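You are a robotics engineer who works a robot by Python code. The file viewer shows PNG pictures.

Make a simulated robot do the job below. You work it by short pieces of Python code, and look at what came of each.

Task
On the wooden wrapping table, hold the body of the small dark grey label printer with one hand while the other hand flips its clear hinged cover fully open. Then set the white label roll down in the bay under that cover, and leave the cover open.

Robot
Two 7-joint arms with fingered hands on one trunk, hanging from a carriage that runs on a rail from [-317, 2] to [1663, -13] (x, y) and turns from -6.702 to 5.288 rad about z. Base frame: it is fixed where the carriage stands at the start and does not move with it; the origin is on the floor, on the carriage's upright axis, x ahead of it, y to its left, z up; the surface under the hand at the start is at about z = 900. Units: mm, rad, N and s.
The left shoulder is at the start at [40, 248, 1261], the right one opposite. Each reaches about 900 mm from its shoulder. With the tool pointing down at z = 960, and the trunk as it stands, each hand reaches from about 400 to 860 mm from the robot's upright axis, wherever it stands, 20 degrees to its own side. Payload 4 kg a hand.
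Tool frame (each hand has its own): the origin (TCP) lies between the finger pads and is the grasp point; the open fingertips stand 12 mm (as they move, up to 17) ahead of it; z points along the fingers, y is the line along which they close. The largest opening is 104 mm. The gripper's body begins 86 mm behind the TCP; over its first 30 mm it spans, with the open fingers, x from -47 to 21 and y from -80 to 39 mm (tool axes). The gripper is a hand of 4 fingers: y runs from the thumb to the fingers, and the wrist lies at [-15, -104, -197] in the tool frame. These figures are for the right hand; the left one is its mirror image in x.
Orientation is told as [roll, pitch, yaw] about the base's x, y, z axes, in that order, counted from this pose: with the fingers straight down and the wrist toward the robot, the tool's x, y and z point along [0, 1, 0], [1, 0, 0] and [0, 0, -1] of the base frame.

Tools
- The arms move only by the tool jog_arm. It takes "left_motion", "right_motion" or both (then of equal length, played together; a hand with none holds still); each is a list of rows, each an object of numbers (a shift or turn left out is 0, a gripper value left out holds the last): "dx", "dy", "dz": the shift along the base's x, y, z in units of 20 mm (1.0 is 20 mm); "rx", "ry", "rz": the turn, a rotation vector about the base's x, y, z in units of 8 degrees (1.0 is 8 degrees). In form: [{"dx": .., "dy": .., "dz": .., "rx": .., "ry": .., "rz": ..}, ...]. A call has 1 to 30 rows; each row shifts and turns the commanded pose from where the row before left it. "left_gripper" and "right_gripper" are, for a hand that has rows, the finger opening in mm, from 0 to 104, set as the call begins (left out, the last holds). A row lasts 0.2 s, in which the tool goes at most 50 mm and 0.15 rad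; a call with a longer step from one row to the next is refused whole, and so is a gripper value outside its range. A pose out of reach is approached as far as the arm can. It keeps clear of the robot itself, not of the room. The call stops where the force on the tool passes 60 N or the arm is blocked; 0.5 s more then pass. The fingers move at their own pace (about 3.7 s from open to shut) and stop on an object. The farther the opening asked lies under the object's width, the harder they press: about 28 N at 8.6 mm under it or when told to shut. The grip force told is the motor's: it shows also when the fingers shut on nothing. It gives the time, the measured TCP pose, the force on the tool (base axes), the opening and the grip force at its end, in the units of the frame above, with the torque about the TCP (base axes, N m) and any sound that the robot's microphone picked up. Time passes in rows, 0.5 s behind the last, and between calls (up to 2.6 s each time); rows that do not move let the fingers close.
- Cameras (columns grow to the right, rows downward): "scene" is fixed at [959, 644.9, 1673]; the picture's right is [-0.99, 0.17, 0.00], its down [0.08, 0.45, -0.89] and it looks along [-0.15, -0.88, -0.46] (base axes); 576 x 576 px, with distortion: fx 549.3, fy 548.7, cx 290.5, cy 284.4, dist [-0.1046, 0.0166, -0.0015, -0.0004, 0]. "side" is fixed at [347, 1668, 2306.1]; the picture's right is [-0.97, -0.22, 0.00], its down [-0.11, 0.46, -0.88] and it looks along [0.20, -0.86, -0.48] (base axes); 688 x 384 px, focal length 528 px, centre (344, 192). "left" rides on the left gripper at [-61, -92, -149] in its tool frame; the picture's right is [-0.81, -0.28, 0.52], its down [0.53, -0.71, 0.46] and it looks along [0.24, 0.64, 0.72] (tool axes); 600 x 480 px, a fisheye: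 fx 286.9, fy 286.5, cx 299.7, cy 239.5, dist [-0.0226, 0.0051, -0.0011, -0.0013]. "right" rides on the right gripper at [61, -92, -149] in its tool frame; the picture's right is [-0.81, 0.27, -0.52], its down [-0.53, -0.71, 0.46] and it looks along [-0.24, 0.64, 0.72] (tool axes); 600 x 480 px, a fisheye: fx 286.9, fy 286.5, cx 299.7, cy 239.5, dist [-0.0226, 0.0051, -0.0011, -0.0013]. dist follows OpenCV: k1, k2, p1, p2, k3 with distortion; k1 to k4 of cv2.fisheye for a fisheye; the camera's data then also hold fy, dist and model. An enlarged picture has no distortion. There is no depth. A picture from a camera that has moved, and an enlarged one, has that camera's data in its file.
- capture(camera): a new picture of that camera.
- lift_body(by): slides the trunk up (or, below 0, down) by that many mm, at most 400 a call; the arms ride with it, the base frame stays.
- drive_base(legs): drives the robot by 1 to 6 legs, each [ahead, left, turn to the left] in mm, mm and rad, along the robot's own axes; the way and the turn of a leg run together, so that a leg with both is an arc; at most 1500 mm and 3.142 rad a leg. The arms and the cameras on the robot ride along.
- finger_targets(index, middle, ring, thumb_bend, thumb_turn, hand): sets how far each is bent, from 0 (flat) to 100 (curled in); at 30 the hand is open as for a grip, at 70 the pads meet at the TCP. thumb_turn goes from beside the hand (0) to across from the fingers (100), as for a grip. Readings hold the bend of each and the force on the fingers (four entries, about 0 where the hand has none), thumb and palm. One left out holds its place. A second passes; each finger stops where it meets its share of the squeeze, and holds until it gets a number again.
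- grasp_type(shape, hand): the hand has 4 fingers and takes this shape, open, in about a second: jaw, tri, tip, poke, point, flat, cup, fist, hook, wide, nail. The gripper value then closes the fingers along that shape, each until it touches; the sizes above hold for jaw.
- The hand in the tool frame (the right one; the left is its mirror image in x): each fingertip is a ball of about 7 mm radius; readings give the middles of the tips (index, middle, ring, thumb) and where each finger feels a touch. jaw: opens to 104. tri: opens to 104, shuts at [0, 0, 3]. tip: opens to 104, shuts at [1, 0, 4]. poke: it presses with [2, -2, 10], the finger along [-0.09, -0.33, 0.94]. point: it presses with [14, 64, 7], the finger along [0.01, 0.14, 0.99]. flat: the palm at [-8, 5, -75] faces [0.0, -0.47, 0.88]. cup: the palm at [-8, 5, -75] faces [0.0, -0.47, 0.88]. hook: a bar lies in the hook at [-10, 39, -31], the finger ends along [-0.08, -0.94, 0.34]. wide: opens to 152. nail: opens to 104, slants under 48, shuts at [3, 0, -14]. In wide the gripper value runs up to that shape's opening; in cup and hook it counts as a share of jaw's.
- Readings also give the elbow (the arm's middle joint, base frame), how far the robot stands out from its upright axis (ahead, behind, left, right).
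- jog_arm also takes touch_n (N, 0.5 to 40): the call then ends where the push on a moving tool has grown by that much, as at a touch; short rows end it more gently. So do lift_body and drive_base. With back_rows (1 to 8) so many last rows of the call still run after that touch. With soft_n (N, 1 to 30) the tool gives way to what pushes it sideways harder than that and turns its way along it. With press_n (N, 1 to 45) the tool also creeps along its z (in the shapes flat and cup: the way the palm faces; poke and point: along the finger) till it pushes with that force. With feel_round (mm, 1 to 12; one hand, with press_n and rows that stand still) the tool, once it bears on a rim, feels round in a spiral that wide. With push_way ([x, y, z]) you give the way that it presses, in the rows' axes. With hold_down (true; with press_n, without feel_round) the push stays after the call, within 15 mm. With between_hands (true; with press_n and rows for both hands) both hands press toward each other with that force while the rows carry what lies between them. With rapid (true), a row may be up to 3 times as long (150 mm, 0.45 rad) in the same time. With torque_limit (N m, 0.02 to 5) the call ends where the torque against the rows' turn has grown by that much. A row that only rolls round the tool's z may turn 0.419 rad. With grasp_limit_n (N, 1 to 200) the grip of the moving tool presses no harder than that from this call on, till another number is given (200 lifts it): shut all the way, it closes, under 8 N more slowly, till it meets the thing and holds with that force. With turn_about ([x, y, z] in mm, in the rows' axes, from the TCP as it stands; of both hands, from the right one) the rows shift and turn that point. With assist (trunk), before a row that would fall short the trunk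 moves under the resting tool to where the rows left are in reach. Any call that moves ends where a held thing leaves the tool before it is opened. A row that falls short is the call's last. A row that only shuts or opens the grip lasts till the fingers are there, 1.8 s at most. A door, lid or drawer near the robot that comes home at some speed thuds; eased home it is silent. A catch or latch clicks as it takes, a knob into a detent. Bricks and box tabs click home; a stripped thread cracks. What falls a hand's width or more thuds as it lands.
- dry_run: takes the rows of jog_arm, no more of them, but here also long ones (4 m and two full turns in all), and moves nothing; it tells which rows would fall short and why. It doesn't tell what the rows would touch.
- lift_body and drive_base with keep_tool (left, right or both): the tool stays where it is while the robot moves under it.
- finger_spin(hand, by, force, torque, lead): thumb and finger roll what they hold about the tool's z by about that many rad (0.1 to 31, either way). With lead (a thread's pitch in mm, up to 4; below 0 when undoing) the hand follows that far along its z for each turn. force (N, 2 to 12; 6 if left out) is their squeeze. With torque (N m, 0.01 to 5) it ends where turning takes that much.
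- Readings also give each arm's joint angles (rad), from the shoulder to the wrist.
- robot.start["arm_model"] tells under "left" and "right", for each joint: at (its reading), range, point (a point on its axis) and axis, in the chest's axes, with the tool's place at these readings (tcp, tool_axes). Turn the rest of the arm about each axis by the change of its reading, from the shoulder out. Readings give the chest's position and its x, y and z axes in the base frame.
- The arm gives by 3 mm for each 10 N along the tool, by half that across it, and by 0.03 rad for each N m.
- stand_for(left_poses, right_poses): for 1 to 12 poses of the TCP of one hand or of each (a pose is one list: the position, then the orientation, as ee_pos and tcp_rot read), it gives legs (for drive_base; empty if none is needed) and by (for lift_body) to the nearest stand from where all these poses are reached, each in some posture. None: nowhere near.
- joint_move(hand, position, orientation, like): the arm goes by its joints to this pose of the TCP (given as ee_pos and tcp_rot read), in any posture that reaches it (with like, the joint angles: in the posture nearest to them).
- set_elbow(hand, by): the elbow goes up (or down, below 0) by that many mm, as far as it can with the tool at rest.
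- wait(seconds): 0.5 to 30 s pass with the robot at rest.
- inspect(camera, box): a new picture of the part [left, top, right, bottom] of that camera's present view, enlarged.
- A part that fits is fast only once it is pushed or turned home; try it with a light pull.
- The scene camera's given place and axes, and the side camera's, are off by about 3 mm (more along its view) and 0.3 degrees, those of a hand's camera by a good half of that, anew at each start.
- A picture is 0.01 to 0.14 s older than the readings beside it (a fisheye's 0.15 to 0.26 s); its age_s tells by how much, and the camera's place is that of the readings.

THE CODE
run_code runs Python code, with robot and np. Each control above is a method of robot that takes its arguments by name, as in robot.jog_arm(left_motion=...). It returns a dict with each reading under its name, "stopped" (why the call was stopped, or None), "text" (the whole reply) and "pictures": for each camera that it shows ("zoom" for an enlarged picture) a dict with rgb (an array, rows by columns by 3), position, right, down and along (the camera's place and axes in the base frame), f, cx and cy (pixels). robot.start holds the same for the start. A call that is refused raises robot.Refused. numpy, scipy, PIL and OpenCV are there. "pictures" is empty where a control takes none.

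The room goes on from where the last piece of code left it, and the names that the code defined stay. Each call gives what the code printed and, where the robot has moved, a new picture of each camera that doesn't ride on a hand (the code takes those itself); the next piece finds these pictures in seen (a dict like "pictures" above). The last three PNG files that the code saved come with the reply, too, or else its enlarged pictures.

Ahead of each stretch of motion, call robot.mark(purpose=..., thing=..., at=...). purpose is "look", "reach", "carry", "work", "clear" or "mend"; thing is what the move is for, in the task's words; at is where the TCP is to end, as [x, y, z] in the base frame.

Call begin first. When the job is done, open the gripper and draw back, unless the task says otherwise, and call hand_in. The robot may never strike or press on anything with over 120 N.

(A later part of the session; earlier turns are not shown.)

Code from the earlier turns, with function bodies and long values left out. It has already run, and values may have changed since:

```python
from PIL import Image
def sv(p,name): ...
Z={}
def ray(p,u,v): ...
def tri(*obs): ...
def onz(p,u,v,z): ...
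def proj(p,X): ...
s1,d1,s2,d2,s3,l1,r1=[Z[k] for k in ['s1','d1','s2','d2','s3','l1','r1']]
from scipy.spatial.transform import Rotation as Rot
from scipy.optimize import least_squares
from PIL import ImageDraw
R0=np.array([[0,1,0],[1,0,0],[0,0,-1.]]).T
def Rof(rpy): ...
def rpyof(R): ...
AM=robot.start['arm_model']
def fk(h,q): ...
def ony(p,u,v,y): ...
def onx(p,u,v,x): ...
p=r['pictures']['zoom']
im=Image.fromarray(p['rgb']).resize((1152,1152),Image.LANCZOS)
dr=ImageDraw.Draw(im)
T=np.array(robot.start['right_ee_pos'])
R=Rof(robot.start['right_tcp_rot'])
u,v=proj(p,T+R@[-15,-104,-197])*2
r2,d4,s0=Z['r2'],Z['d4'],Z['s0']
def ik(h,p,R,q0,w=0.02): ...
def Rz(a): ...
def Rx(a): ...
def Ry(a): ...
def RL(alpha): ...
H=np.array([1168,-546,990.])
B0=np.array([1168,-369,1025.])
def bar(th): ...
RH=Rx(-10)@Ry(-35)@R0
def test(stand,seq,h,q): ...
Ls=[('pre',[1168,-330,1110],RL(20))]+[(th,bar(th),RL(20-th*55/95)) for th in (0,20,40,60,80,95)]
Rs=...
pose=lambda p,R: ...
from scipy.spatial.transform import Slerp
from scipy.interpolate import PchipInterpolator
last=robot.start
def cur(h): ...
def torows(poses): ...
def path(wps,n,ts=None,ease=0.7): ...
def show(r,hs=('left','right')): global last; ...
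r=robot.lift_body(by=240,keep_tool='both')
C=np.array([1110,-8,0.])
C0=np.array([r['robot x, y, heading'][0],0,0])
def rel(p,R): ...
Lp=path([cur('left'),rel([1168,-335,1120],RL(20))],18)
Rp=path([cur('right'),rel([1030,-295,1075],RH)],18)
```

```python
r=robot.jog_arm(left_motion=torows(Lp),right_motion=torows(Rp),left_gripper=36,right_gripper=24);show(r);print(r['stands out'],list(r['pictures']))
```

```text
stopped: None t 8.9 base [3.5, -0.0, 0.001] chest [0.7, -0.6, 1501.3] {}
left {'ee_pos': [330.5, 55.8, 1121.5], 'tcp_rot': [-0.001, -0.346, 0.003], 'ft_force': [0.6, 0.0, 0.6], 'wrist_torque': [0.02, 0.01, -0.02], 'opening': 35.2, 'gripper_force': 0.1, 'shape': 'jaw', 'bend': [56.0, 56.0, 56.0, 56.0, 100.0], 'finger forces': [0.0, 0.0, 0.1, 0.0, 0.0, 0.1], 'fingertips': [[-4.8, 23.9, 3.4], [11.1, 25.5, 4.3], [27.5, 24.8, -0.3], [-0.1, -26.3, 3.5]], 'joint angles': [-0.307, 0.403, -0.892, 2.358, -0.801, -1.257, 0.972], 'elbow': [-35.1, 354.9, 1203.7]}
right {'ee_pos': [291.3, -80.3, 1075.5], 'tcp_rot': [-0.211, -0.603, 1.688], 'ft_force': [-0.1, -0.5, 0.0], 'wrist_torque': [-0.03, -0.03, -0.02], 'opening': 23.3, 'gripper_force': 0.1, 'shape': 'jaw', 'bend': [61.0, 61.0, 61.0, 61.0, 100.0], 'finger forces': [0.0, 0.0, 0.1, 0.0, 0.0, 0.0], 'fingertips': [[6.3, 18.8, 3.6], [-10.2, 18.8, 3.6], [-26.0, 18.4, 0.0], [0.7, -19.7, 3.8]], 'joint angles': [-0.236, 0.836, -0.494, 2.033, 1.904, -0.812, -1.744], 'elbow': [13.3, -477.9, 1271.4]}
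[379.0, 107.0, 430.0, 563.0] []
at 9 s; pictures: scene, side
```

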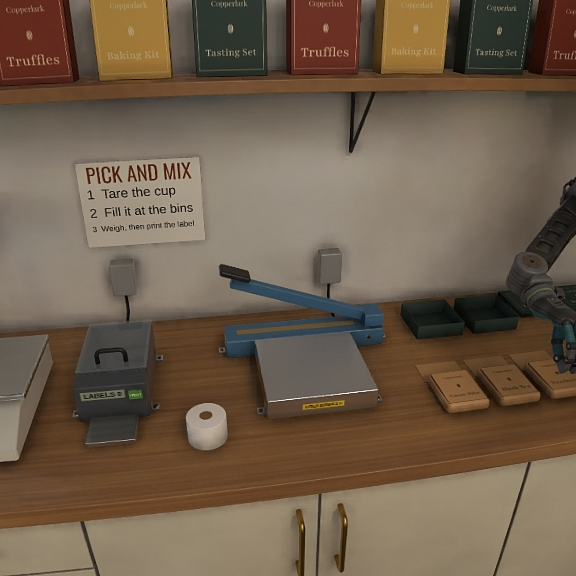

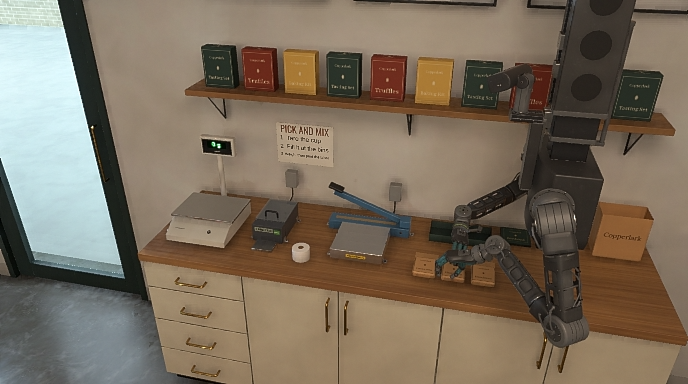

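```python
robot.mark(purpose='reach',thing='label printer',at=[1030,-295,1075])
r=robot.drive_base(legs=[[1106,-9,0],[0,0,-1.571]]);show(r)
def cap(c,k):
    Z[k]=robot.capture(camera=c)['pictures'][c];sv(Z[k],k+'.png');return Z[k]
def zoom(c,box,k):
    Z[k]=robot.inspect(camera=c,box=[int(b) for b in box])['pictures']['zoom'];sv(Z[k],k+'.png');return Z[k]
cap('left','l2');cap('right','r3');
```

```text
stopped: None t 18.3 base [1104.2, -10.1, -1.585] chest [1103.0, -7.6, 1500.5] {}
left {'ee_pos': [1156.3, -339.7, 1121.0], 'tcp_rot': [-0.003, -0.345, -1.576], 'ft_force': [-0.7, -0.3, 0.7], 'wrist_torque': [-0.01, 0.01, -0.01], 'opening': 35.2, 'gripper_force': 0.0, 'shape': 'jaw', 'bend': [56.0, 56.0, 56.0, 56.0, 100.0], 'finger forces': [0.0, 0.0, 0.1, 0.1, 0.1, 0.0], 'fingertips': [[-4.8, 23.9, 3.4], [11.1, 25.5, 4.3], [27.5, 24.8, -0.3], [-0.1, -26.3, 3.5]], 'joint angles': [-0.307, 0.403, -0.89, 2.36, -0.801, -1.258, 0.97], 'elbow': [1456.6, 23.5, 1200.3]}
right {'ee_pos': [1019.1, -298.7, 1074.2], 'tcp_rot': [-0.212, -0.604, 0.104], 'ft_force': [0.7, -0.4, -0.4], 'wrist_torque': [-0.01, 0.01, -0.02], 'opening': 23.3, 'gripper_force': 0.1, 'shape': 'jaw', 'bend': [61.0, 61.0, 61.0, 61.0, 100.0], 'finger forces': [0.1, 0.0, 0.0, 0.1, 0.1, 0.0], 'fingertips': [[6.3, 18.8, 3.6], [-10.2, 18.8, 3.6], [-26.0, 18.4, 0.0], [0.7, -19.7, 3.8]], 'joint angles': [-0.236, 0.836, -0.494, 2.032, 1.902, -0.812, -1.742], 'elbow': [624.5, -15.7, 1272.1]}
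at 18 s; pictures: scene, side, l2.png, r3.png
```

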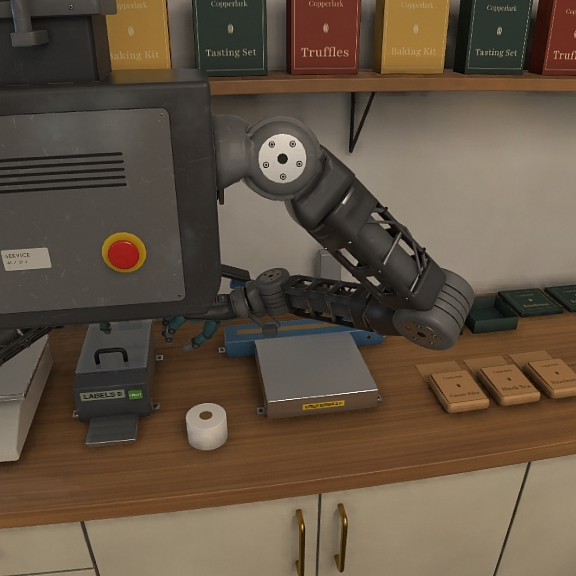

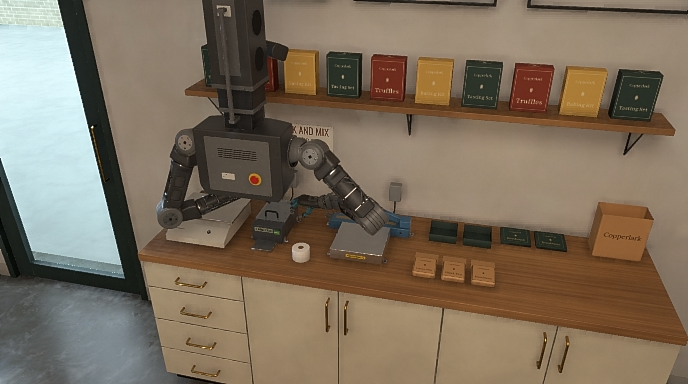

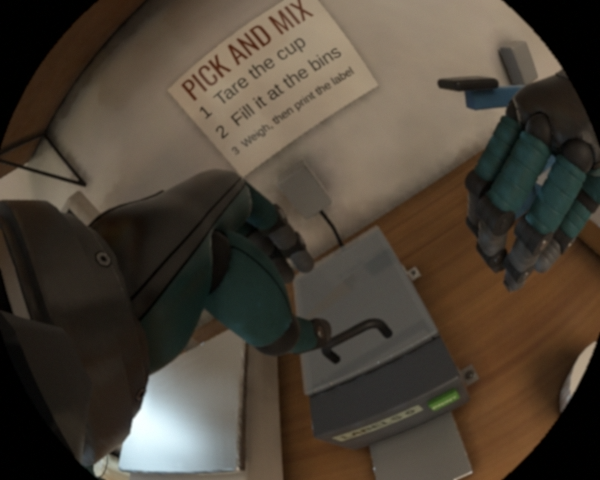

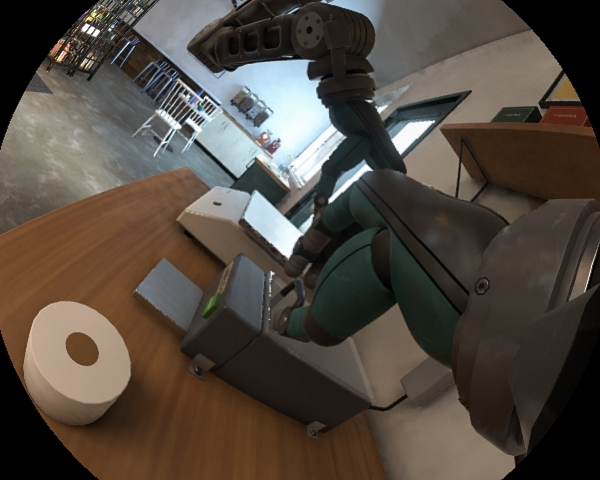

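```python
def big(k,s=2,gain=1.0,pts=(),name=None):
    a=np.clip(255*(Z[k]['rgb']/255.)**(1/gain),0,255).astype('uint8')
    im=Image.fromarray(a);im=im.resize((int(im.width*s),int(im.height*s)),Image.LANCZOS);dr=ImageDraw.Draw(im)
    for X in pts:
        u,v=(proj(Z[k],X)+.5)*s;dr.ellipse([u-3,v-3,u+3,v+3],outline='red')
    im.save(name or k+'.png')
zoom('left',[285,270,485,465],'l3');big('l3',1,1.5)
zoom('right',[170,235,330,395],'r4');big('r4',1,1.5)
zoom('right',[270,315,440,460],'r5');big('r5',1,1.5)
```

```text
at 18 s; pictures: l3.png, r4.png, r5.png
```

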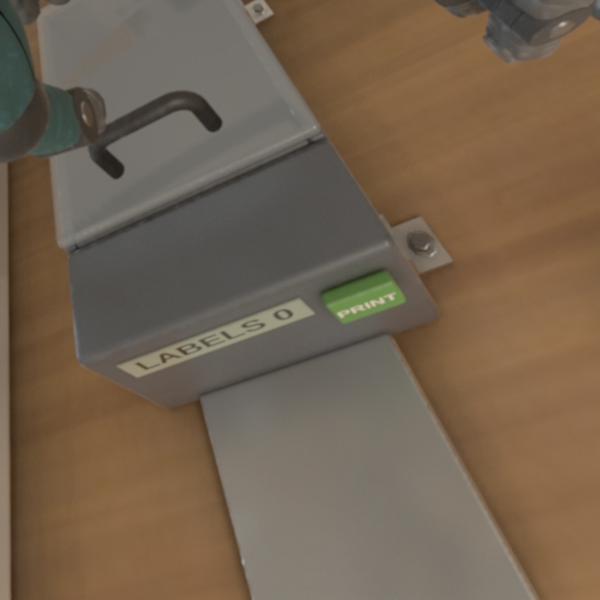

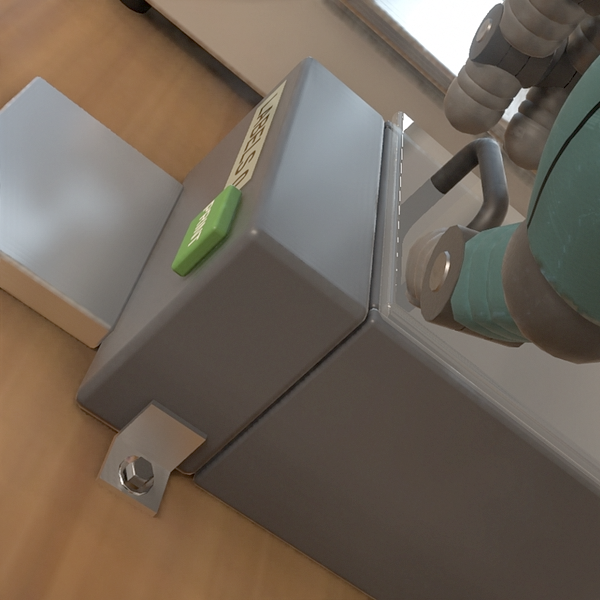

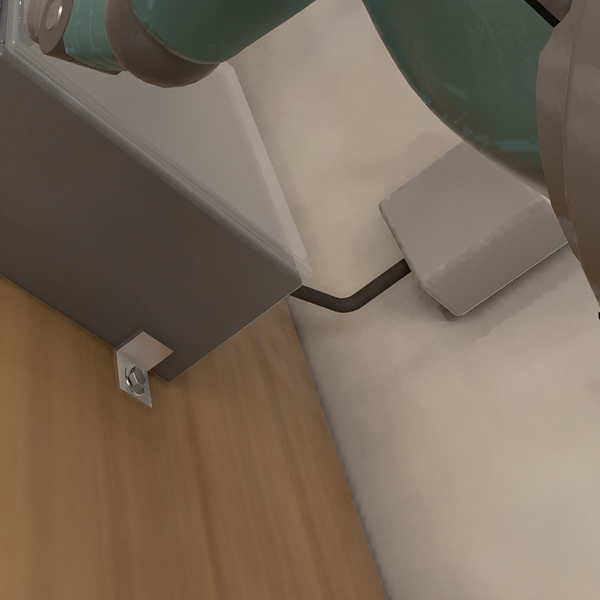

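```python
l3,r4,r5=Z['l3'],Z['r4'],Z['r5']
print('bolt FR',tri((l3,421,241),(r4,143,469)))
print('bolt BR',tri((l3,258,8),(r5,140,376)))
print('front top R',tri((l3,388,243),(r4,254,234)))
print('front top L',tri((l3,81,360),(r4,309,62)))
print('seam R',tri((l3,326,139),(r4,371,310)))
print('seam L',tri((l3,70,252),(r4,387,123)))
print('h foot L',tri((l3,115,171),(r4,440,184)))
print('h bend L',tri((l3,97,148),(r4,484,151)))
print('tray BR',tri((l3,390,335),(r4,110,328)),'tray BL',tri((l3,201,397),(r4,182,183)))
print('bottom side',onz(r4,79,402,900),onz(r4,194,481,900),onz(r5,169,381,900),'wall',onz(r5,290,310,900),onz(r5,386,595,900))
xs=onz(r5,169,381,900)[0]
print('back top',onx(r5,302,284,xs),onx(r5,313,277,xs))
print('socket',tri((r5,422,286),(Z['d4'],456,362),(Z['s0'],143,291)),ony(r5,460,317,-705))
zoom('left',[270,150,430,330],'l4');big('l4',1,1.5)
zoom('right',[15,290,145,435],'r6')
zoom('left',[310,300,410,380],'l5');big('l5',1,1.5)
```

```text
bolt FR (array([1080.8, -320.1,  910.6]), [0.1, 0.1])
bolt BR (array([1078.1, -504.8,  911.7]), [0.0, 0.0])
front top R (array([1094.6, -294. ,  990.1]), [0.2, 0.2])
front top L (array([1238.2, -296.5,  988.8]), [0.8, 0.8])
seam R (array([1092.2, -337.6,  994.9]), [0.0, 0.0])
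seam L (array([1235.3, -342.5,  991.7]), [0.5, 0.5])
h foot L (array([1194.9, -366.3, 1001.4]), [0.6, 0.6])
h bend L (array([1191.2, -366.4, 1026.4]), [0.4, 0.4])
tray BR (array([1116.5, -289.4,  916.2]), [0.3, 0.3]) tray BL (array([1213.4, -290.5,  916.7]), [1.2, 1.2])
bottom side [1100.3 -295.6  900. ] [1098.1 -343.7  900. ] [1096.2 -542.8  900. ] wall [1203.6 -702.2  900. ] [1055.1 -700.2  900. ]
back top [1096.2 -543.2  988.2] [1096.2 -543.7  994.7]
socket (array([1141. , -662.9, 1004.5]), [1.9, 3.9, 3.1]) [1141.8 -705.  1006.1]
at 18 s; pictures: l4.png, r6.png, l5.png
```

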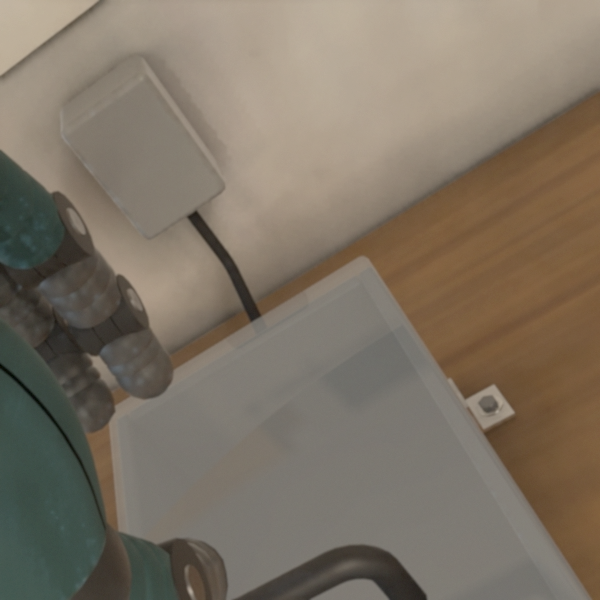

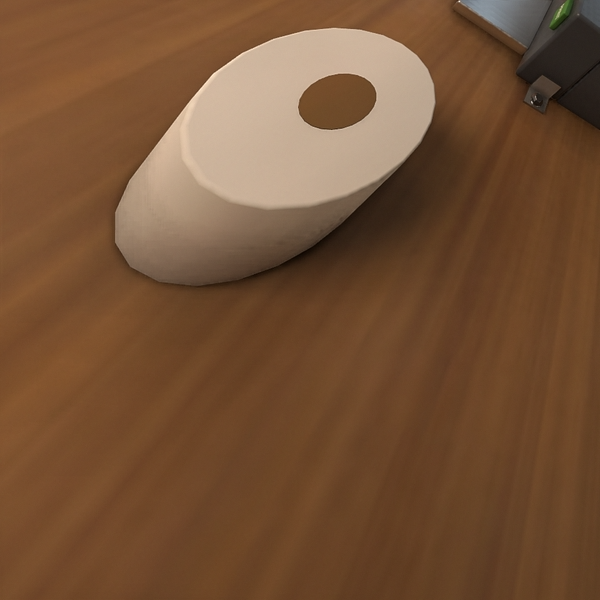

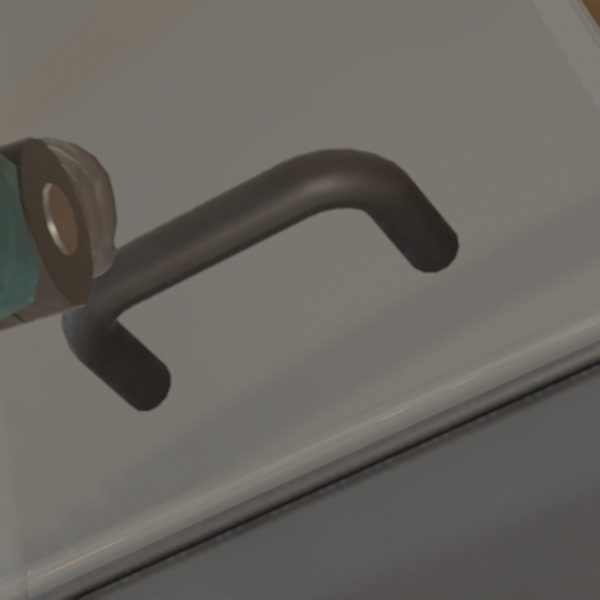

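```python
l5,r6=Z['l5'],Z['r6']
print('bar',ony(l5,220,232,-366),ony(l5,207,206,-366),ony(l5,233,256,-366),'feet',ony(l5,432,247,-365.5),ony(l5,147,386,-366.3))
print('roll',tri((r6,338,101),(Z['s3'],278.5,221),(Z['r1'],125,285),(Z['l1'],98,455)))
print('cover back R',tri((Z['l4'],365,258),(r5,313,277)))
YAW=-0.8
RH=Rz(YAW)@Rx(-6)@Ry(-35)@R0
def RL(alpha): return Rz(YAW)@Rx(-alpha)@Rz(-90)@R0
B0=np.array([1158,-366,1029.])
Lp=path([cur('left'),(B0-RL(20)[:,2]*35,RL(20))],8)
Rp=path([cur('right'),([1075,-301,1035],RH),([1093,-302,1005],RH)],8)
print(robot.dry_run(left_motion=torows(Lp),right_motion=torows(Rp))['text'])
robot.mark(purpose='reach',thing='body of the label printer',at=[1093,-302,1005])
r=robot.jog_arm(left_motion=torows(Lp),right_motion=torows(Rp));show(r)
def tips(h):
    p,R=cur(h);return np.array([p+R@t for t in np.array(last[h+'_fingertips'])])
print(tips('right').round(1),tips('left').round(1))
zoom('left',[260,190,500,420],'l6');big('l6',1.5,1.5,[*tips('left'),*tips('right'),B0])
zoom('right',[200,150,400,360],'r7');big('r7',1.5,1.5,[*tips('left'),*tips('right'),B0])
zoom('scene',[75,315,185,425],'s4');big('s4',1.5,1.5,[*tips('left'),*tips('right'),B0])
```

```text
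bar [1161.8 -366.  1030.4] [1160.2 -366.  1037.6] [1163.2 -366.  1023.4] feet [1134.8 -365.5 1001.9] [1193.7 -366.3 1002.2]
roll (array([ 979.3, -211.1,  953.6]), [1.6, 1.7, 1.1, 2.7])
cover back R (array([1088.9, -534.1,  999.2]), [0.4, 0.4])
every row is in reach
left fingertips at the last pose, as now bent (base frame): [[1152.0, -378.0, 1067.0], [1169.0, -379.0, 1067.0], [1185.0, -378.0, 1071.0], [1158.0, -331.0, 1051.0]]
right fingertips at the last pose, as now bent (base frame): [[1112.0, -296.0, 1013.0], [1111.0, -312.0, 1015.0], [1109.0, -328.0, 1020.0], [1079.0, -303.0, 992.0]]
stopped: None t 20.4 base [1104.2, -10.1, -1.583] chest [1103.0, -7.6, 1500.5] {}
left {'ee_pos': [1157.2, -352.9, 1062.3], 'tcp_rot': [-0.003, -0.345, -1.588], 'ft_force': [0.3, -0.3, -0.2], 'wrist_torque': [0.0, 0.02, 0.0], 'opening': 35.2, 'gripper_force': 0.0, 'shape': 'jaw', 'bend': [56.0, 56.0, 56.0, 56.0, 100.0], 'finger forces': [0.1, 0.0, 0.0, 0.0, 0.1, 0.0], 'fingertips': [[-4.8, 23.9, 3.4], [11.1, 25.5, 4.3], [27.5, 24.8, -0.3], [-0.1, -26.3, 3.5]], 'joint angles': [-0.3, 0.414, -0.859, 2.19, -0.812, -1.119, 1.084], 'elbow': [1461.9, 19.0, 1203.2]}
right {'ee_pos': [1094.1, -300.5, 1005.3], 'tcp_rot': [-0.13, -0.606, 0.064], 'ft_force': [0.1, -0.3, 0.4], 'wrist_torque': [0.03, -0.01, 0.01], 'opening': 23.3, 'gripper_force': 0.0, 'shape': 'jaw', 'bend': [61.0, 61.0, 61.0, 61.0, 100.0], 'finger forces': [0.0, 0.0, 0.0, 0.0, 0.1, 0.1], 'fingertips': [[6.3, 18.8, 3.6], [-10.2, 18.8, 3.6], [-26.0, 18.4, 0.0], [0.7, -19.7, 3.8]], 'joint angles': [-0.103, 0.592, -0.681, 1.789, 1.758, -0.796, -1.723], 'elbow': [691.2, -38.8, 1223.8]}
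[[1111.6 -293.6 1012.4]
 [1111.5 -310.  1014.2]
 [1108.9 -325.4 1018.6]
 [1080.1 -301.2  990.9]] [[1152.  -376.5 1067.2]
 [1167.8 -378.5 1066.8]
 [1184.3 -376.6 1070.9]
 [1157.5 -329.3 1050.1]]
at 20 s; pictures: scene, side, l6.png, r7.png, s4.png
```

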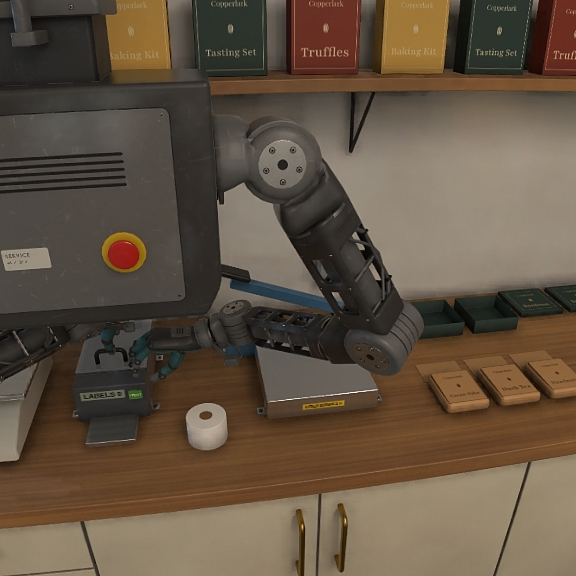

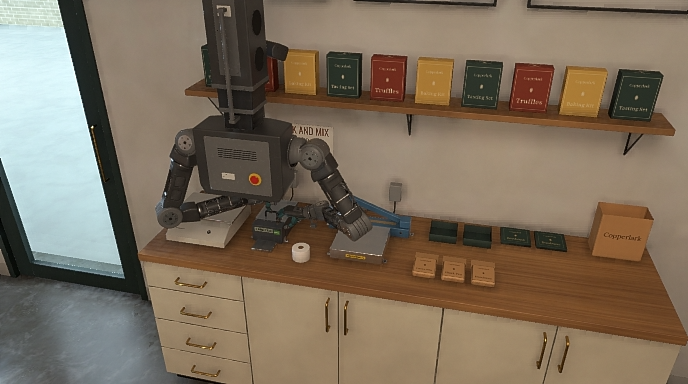

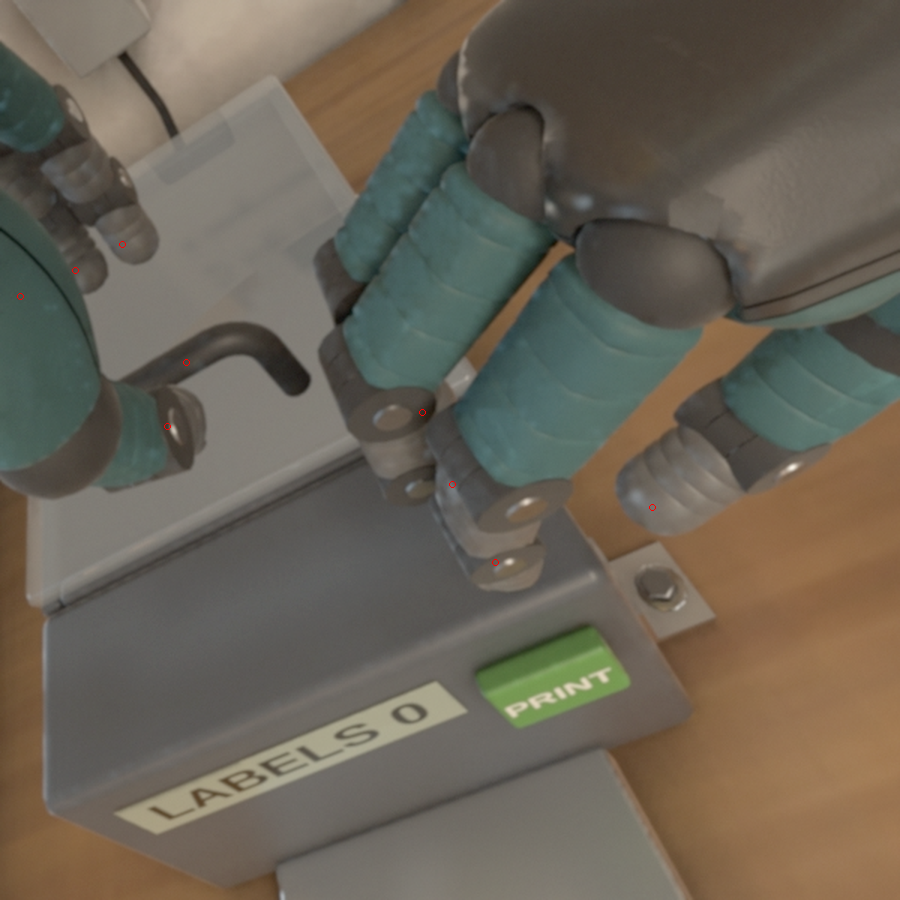

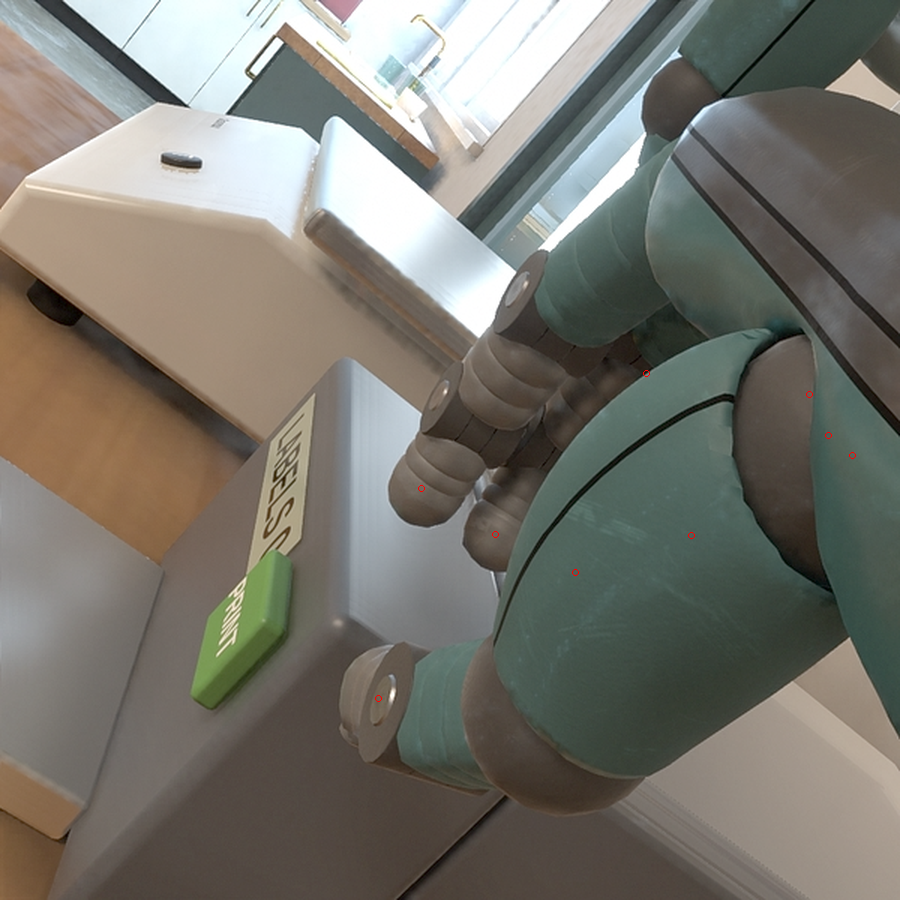

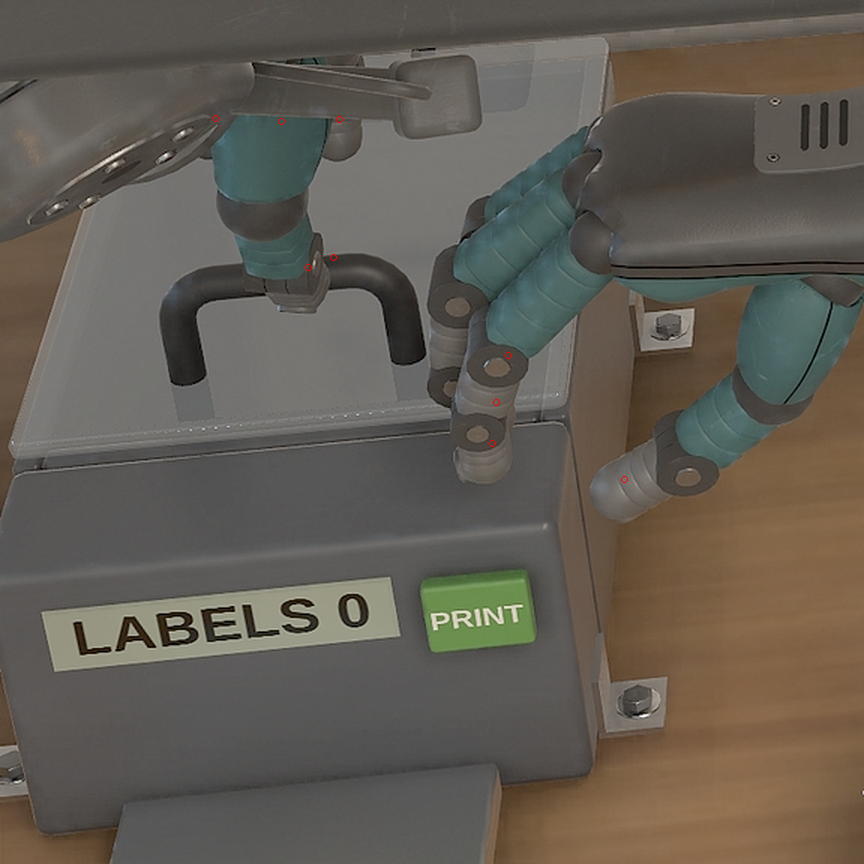

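```python
TL,TR=tips('left'),tips('right')
known={'Li':TL[0],'Lm':TL[1],'Lt':TL[3],'Ri':TR[0],'Rm':TR[1],'Rt':TR[3]}
OBS=[]
def add(k,cam,s,d):
    for n,(u,v) in d.items(): OBS.append((k,cam,n,(u+.5)/s-.5,(v+.5)/s-.5))
add('l6','L',1.5,dict(Li=(130,235),Lm=(80,263),Rt=(653,496),bFR=(656,583),ftR=(594,576),ftL=(52,803),sL=(47,617),hR=(294,381),cBR=(274,76),tR=(603,748),tL=(278,866)))
add('r7','R',1.5,dict(Ri=(424,490),Rm=(497,536),ftR=(341,622),ftL=(345,362),tR=(80,803),tL=(162,570)))
add('s4','S',1.5,dict(Rt=(617,497),Ri=(483,458),Li=(340,137),Lt=(299,285),bFR=(636,697),bBR=(668,323),hR=(406,357),hL=(187,378),ftR=(548,527),tR=(497,765),tL=(124,805),cBR=(607,40),sL=(14,474),sR=(566,424)))
add('l3','L',1,dict(bFR=(421,241),bBR=(258,8),ftR=(388,243),ftL=(81,360),sR=(326,139),sL=(70,252),hL=(115,171),hR=(213,123),tR=(390,335),tL=(201,397)))
add('l4','L',1,dict(cBR=(365,258)))
add('r4','R',1,dict(bFR=(143,469),ftR=(254,234),ftL=(309,62),sR=(371,310),sL=(387,123),hL=(440,184),tR=(110,328),tL=(182,183)))
add('r5','R',1,dict(bBR=(140,376),cBR=(313,277)))
add('r6','R',1,dict(roll=(338,101)));add('s3','S',1,dict(roll=(278.5,221)))
names=sorted({o[2] for o in OBS}-set(known));cams=['L','R','S']
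def corr(p,c):
    A=np.array([p['right'],p['down'],p['along']]).T;B=A@Rot.from_rotvec(np.radians(c[3:])).as_matrix()
    q=dict(p);q.update(position=p['position']+A@c[:3],right=B[:,0],down=B[:,1],along=B[:,2]);return q
x0=np.r_[np.zeros(18),np.concatenate([tri(*[(Z[o[0]],o[3],o[4]) for o in OBS if o[2]==n])[0] for n in names])]
def res(x):
    out=[]
    for k,c,n,u,v in OBS:
        i=cams.index(c);o,d=ray(corr(Z[k],x[6*i:6*i+6]),u,v)
        X=known[n] if n in known else x[18+3*names.index(n):][:3]
        out+=list(np.cross(d,X-o)/0.9)
    return np.r_[out,x[:18]/np.array([2,2,2,.2,.2,.2]*2+[3,3,5,.3,.3,.4])]
S=least_squares(res,x0,loss='soft_l1');CC={c:S.x[6*i:6*i+6] for i,c in enumerate(cams)}
print({c:v.round(2) for c,v in CC.items()},np.sqrt(np.mean(S.fun**2)))
PT={n:S.x[18+3*i:][:3] for i,n in enumerate(names)}
for n in names: print(n,PT[n].round(1))
yb=(PT['hL'][1]+PT['hR'][1])/2
print('bar',ony(corr(l5,CC['L']),220,232,yb),ony(corr(Z['l6'],CC['L']),187/1.5,355/1.5,yb),ony(corr(Z['s2'],CC['S']),262,220,yb),tri((corr(l3,CC['L']),97,148),(corr(r4,CC['R']),484,151)))
```

```text
{'L': array([ 0.87,  1.12, -1.65, -0.15, -0.72,  0.2 ]), 'R': array([-0.66, -0.11,  1.19,  0.03,  0.01,  0.05]), 'S': array([ 0.58, -1.3 ,  0.51,  0.17,  0.05, -0.01])} 0.6090554665779927
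bBR [1083.2 -509.   907.2]
bFR [1085.4 -321.1  906.8]
cBR [1094.4 -539.4  995.9]
ftL [1243.2 -295.8  987.2]
ftR [1098.1 -293.8  988.6]
hL [1199.7 -367.1  999.1]
hR [1140.2 -366.7  998.9]
roll [ 977.6 -209.7  958.3]
sL [1243.5 -343.4  988.3]
sR [1095.4 -337.9  992.3]
tL [1219.1 -290.7  913.1]
tR [1120.6 -289.5  913.8]
bar [1165.8 -366.9 1027.8] [1159.9 -366.9 1028.8] [1167.9 -366.9 1028.5] (array([1195.4, -367. , 1024.7]), [0.8, 0.8])
at 20 s; pictures: none, as the robot has not moved
```

```python
robot.mark(purpose='work',thing='hold the body of the label printer',at=[1103,-302,989])
w=np.array([8.2,-1.7,-15.5]);w/=np.linalg.norm(w)
r=robot.jog_arm(right_motion=[{'dx':0}]*12,press_n=9,push_way=[float(a) for a in w],hold_down=True);show(r,['right']);print(r['text'][:300]);print(r['text'][-500:])
print(tips('right').round(1))
def zc(c,box,k,s=1.5,g=1.5,pts=()):
    zoom(c,box,k)
    if c!='side': Z[k]=corr(Z[k],CC[{'left':'L','right':'R','scene':'S'}[c]])
    big(k,s,g,pts);return Z[k]
zc('left',[260,190,500,420],'l7',pts=[*tips('left'),*tips('right')])
zc('scene',[75,315,185,425],'s5',pts=[*tips('left'),*tips('right')]);
```

```text
stopped: None t 23.2 base [1104.2, -10.1, -1.583] chest [1102.7, -7.7, 1500.5] {}
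right {'ee_pos': [1104.5, -304.2, 989.6], 'tcp_rot': [-0.132, -0.616, 0.063], 'ft_force': [-3.1, 0.7, 8.3], 'mean force': [-1.39, 0.65, 3.4], 'still pressing with': 9, 'wrist_torque': [0.09, -0.18, 0.02], 'opening': 23.6, 'gripper_force': 0.1, 'shape': 'jaw', 'bend': [60.0, 61.0, 61.0, 61.0, 100.0], 'finger forces': [6.9, 1.4, 0.0, 0.0, 0.7, 0.0], 'fingertips': [[6.4, 20.2, 3.2], [-10.2, 18.8, 3.6], [-26.0, 18.4, 0.0], [-0.8, -21.1, 3.0]], 'touch': [[9.5, 20.9, 12.6], [-8.1, 16.9, 11.9], None, [0.3, -14.7, 7.1]], 'joint angles': [-0.091, 0.539, -0.691, 1.714, 1.765, -0.806, -1.775], 'elbow': [707.3, -42.1, 1211.2]}
time: 23.2
left_ee_pos: [1156.7, -352.9, 1062.3]
left_tcp_rot: [-0.003, -0.345, -1.588]
left_ft_force: [-0.1, -0.1, -0.2]
left_mean force: [-0.08, 0.03, -0.04]
left_wrist_torque: [-0.03, 0.04, -0.01]
left_opening: 35.2
left_gripper_force: 0.0
left_shape: jaw
left_bend: [56.0, 56.0, 56.0, 56.0, 100.0
 [[9.5, 20.9, 12.6], [-8.1, 16.9, 11.9], -, [0.3, -14.7, 7.1]]
right_joint angles: [-0.091, 0.539, -0.691, 1.714, 1.765, -0.806, -1.775]
right_elbow: [707.3, -42.1, 1211.2]
right joints allow a turn about the tool's z of: [0.698, -3.142]
trunk travel left (down, up): [-623.0, 140.0]
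robot x, y, heading: [1104.2, -10.1, -1.583]
stands out: [393.0, 104.0, 433.0, 480.0]
chest position: [1102.7, -7.7, 1500.5]
chest axes: [[-0.0111, -0.9999, 0.0002], [0.9999, -0.0111, -0.0004], [0.0004, 0.0001, 1.0]]
[[1122.9 -297.1  998. ]
 [1121.8 -313.7  998.6]
 [1119.1 -329.1 1003. ]
 [1089.  -306.4  975.1]]
at 23 s; pictures: scene, side, l7.png, s5.png
```

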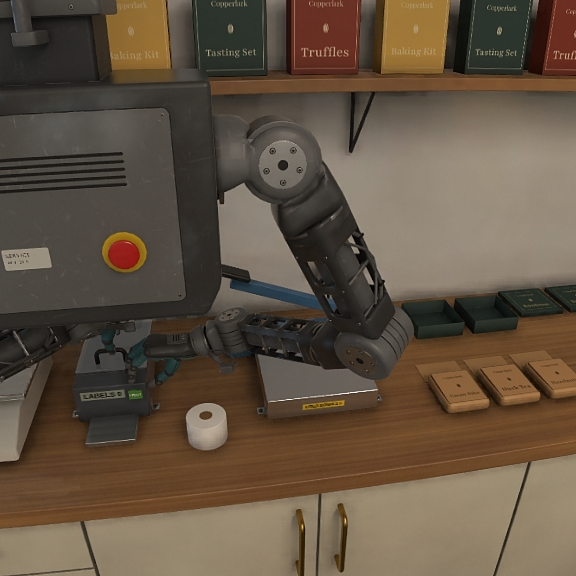

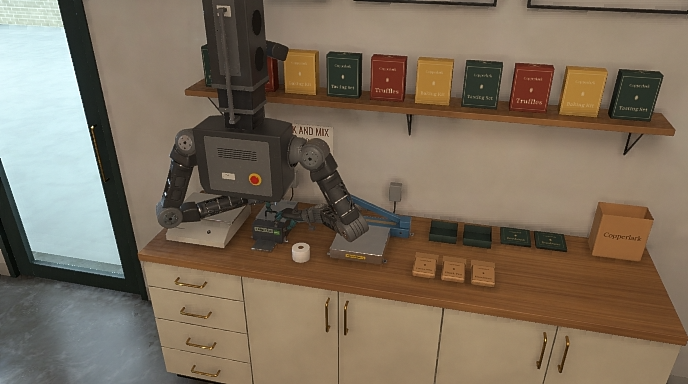

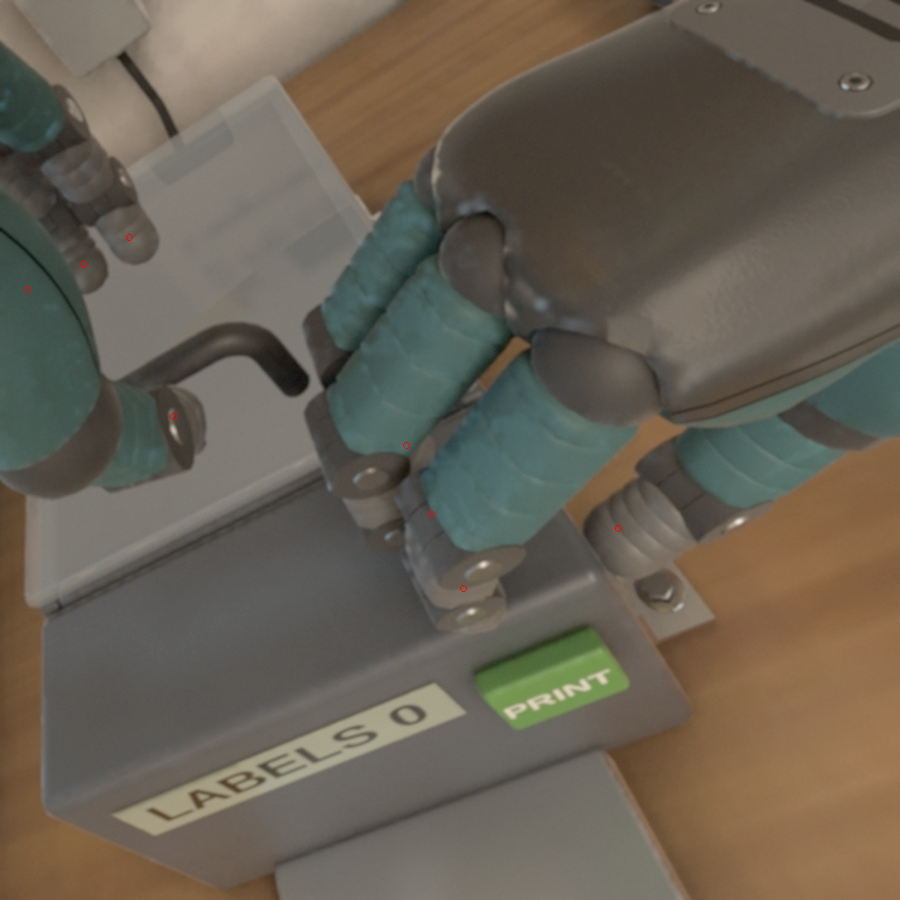

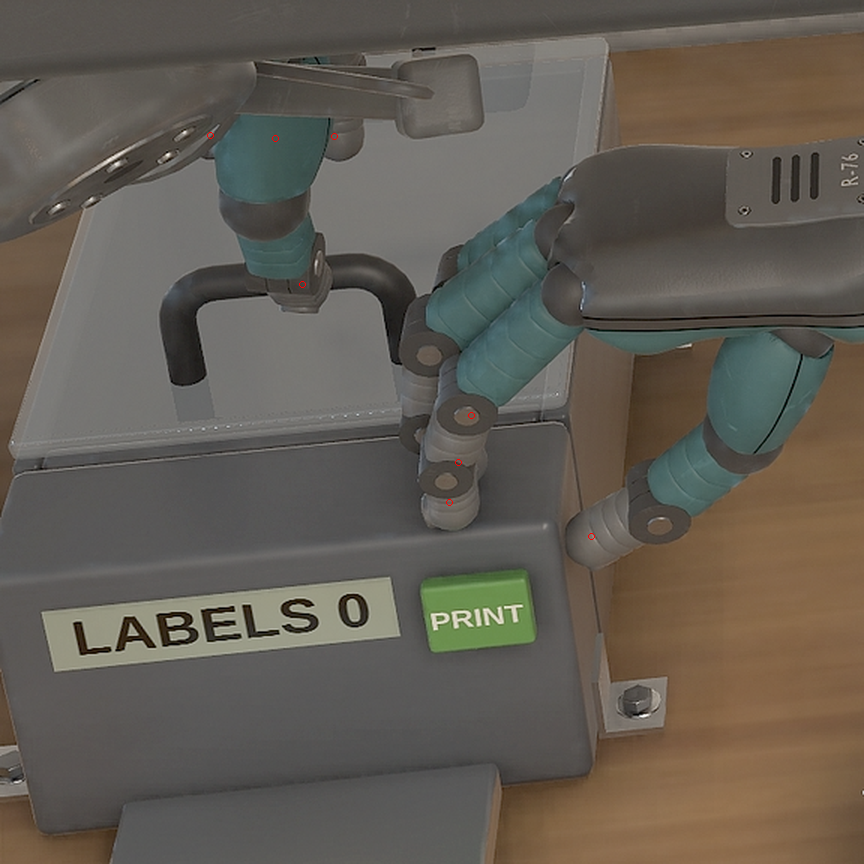

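```python
B0=np.array([1164,-367,1028.3])
G=B0+RL(20)[:,2]*3
robot.mark(purpose='reach',thing='handle of the clear hinged cover',at=[float(a) for a in G])
r=robot.jog_arm(left_motion=torows(path([cur('left'),(G,RL(20))],5)),left_gripper=30);show(r,['left'])
if r['stopped'] is None and max(r['left_finger forces'])<2:
    r=robot.jog_arm(left_motion=[{'dx':0}]*2,left_gripper=0,grasp_limit_n=12);show(r)
print(tips('left').round(1))
zc('left',[230,190,430,390],'l8',pts=[*tips('left'),B0])
zc('scene',[75,315,185,425],'s6',pts=[*tips('left'),B0]);
```

```text
stopped: None t 24.7 base [1104.2, -10.1, -1.583] chest [1102.8, -7.7, 1500.6] {}
left {'ee_pos': [1165.5, -368.3, 1024.8], 'tcp_rot': [0.007, -0.354, -1.59], 'ft_force': [0.1, 0.1, -1.0], 'wrist_torque': [0.0, 0.02, 0.02], 'opening': 30.0, 'gripper_force': 0.1, 'shape': 'jaw', 'bend': [59.0, 58.0, 59.0, 58.0, 100.0], 'finger forces': [0.1, 0.1, 0.0, 0.0, 0.0, 0.1], 'fingertips': [[-6.2, 21.6, 4.1], [11.2, 22.3, 3.7], [26.8, 22.2, 0.1], [-0.1, -22.5, 2.3]], 'joint angles': [-0.271, 0.421, -0.845, 2.073, -0.826, -1.042, 1.164], 'elbow': [1462.4, 8.1, 1197.6]}
stopped: None t 26.4 base [1104.2, -10.1, -1.583] chest [1102.8, -8.1, 1500.5] {}
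left {'ee_pos': [1164.6, -369.9, 1025.0], 'tcp_rot': [0.008, -0.355, -1.59], 'ft_force': [0.1, -5.1, 0.0], 'mean force': [-0.25, -1.51, 0.06], 'wrist_torque': [-0.01, -0.03, -0.06], 'opening': 2.7, 'gripper_force': 12.3, 'shape': 'jaw', 'bend': [70.0, 70.0, 68.0, 68.0, 100.0], 'finger forces': [6.1, 3.5, 2.2, 0.1, 9.6, 0.1], 'fingertips': [[-6.4, 7.4, 4.1], [10.6, 6.4, 4.3], [27.2, 9.4, 1.0], [0.1, -9.9, 1.8]], 'touch': [[-6.1, 3.5, -0.2], [11.3, 2.6, 1.0], [26.4, 4.2, -1.4], [0.0, -5.1, -0.6]], 'joint angles': [-0.269, 0.421, -0.845, 2.07, -0.826, -1.038, 1.164], 'elbow': [1462.4, 8.1, 1197.6]}
right {'ee_pos': [1105.0, -304.2, 989.9], 'tcp_rot': [-0.131, -0.619, 0.062], 'ft_force': [-2.2, 0.4, 8.2], 'mean force': [-2.75, 1.25, 8.5], 'still pressing with': 9, 'wrist_torque': [0.07, -0.19, -0.03], 'opening': 24.1, 'gripper_force': 0.0, 'shape': 'jaw', 'bend': [60.0, 61.0, 61.0, 61.0, 100.0], 'finger forces': [9.1, 0.0, 0.0, 0.1, 2.3, 0.1], 'fingertips': [[5.8, 19.1, 3.7], [-10.2, 18.8, 3.6], [-26.0, 18.4, 0.0], [-0.7, -19.4, 2.3]], 'touch': [[9.9, 20.1, 12.2], None, None, [0.6, -15.4, 6.5]], 'joint angles': [-0.091, 0.538, -0.691, 1.714, 1.768, -0.808, -1.775], 'elbow': [707.3, -42.1, 1211.2]}
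[[1158.1 -378.2 1023.7]
 [1175.1 -377.6 1023.3]
 [1191.6 -379.5 1027.5]
 [1164.9 -361.2 1019.9]]
at 26 s; pictures: scene, side, l8.png, s6.png
```

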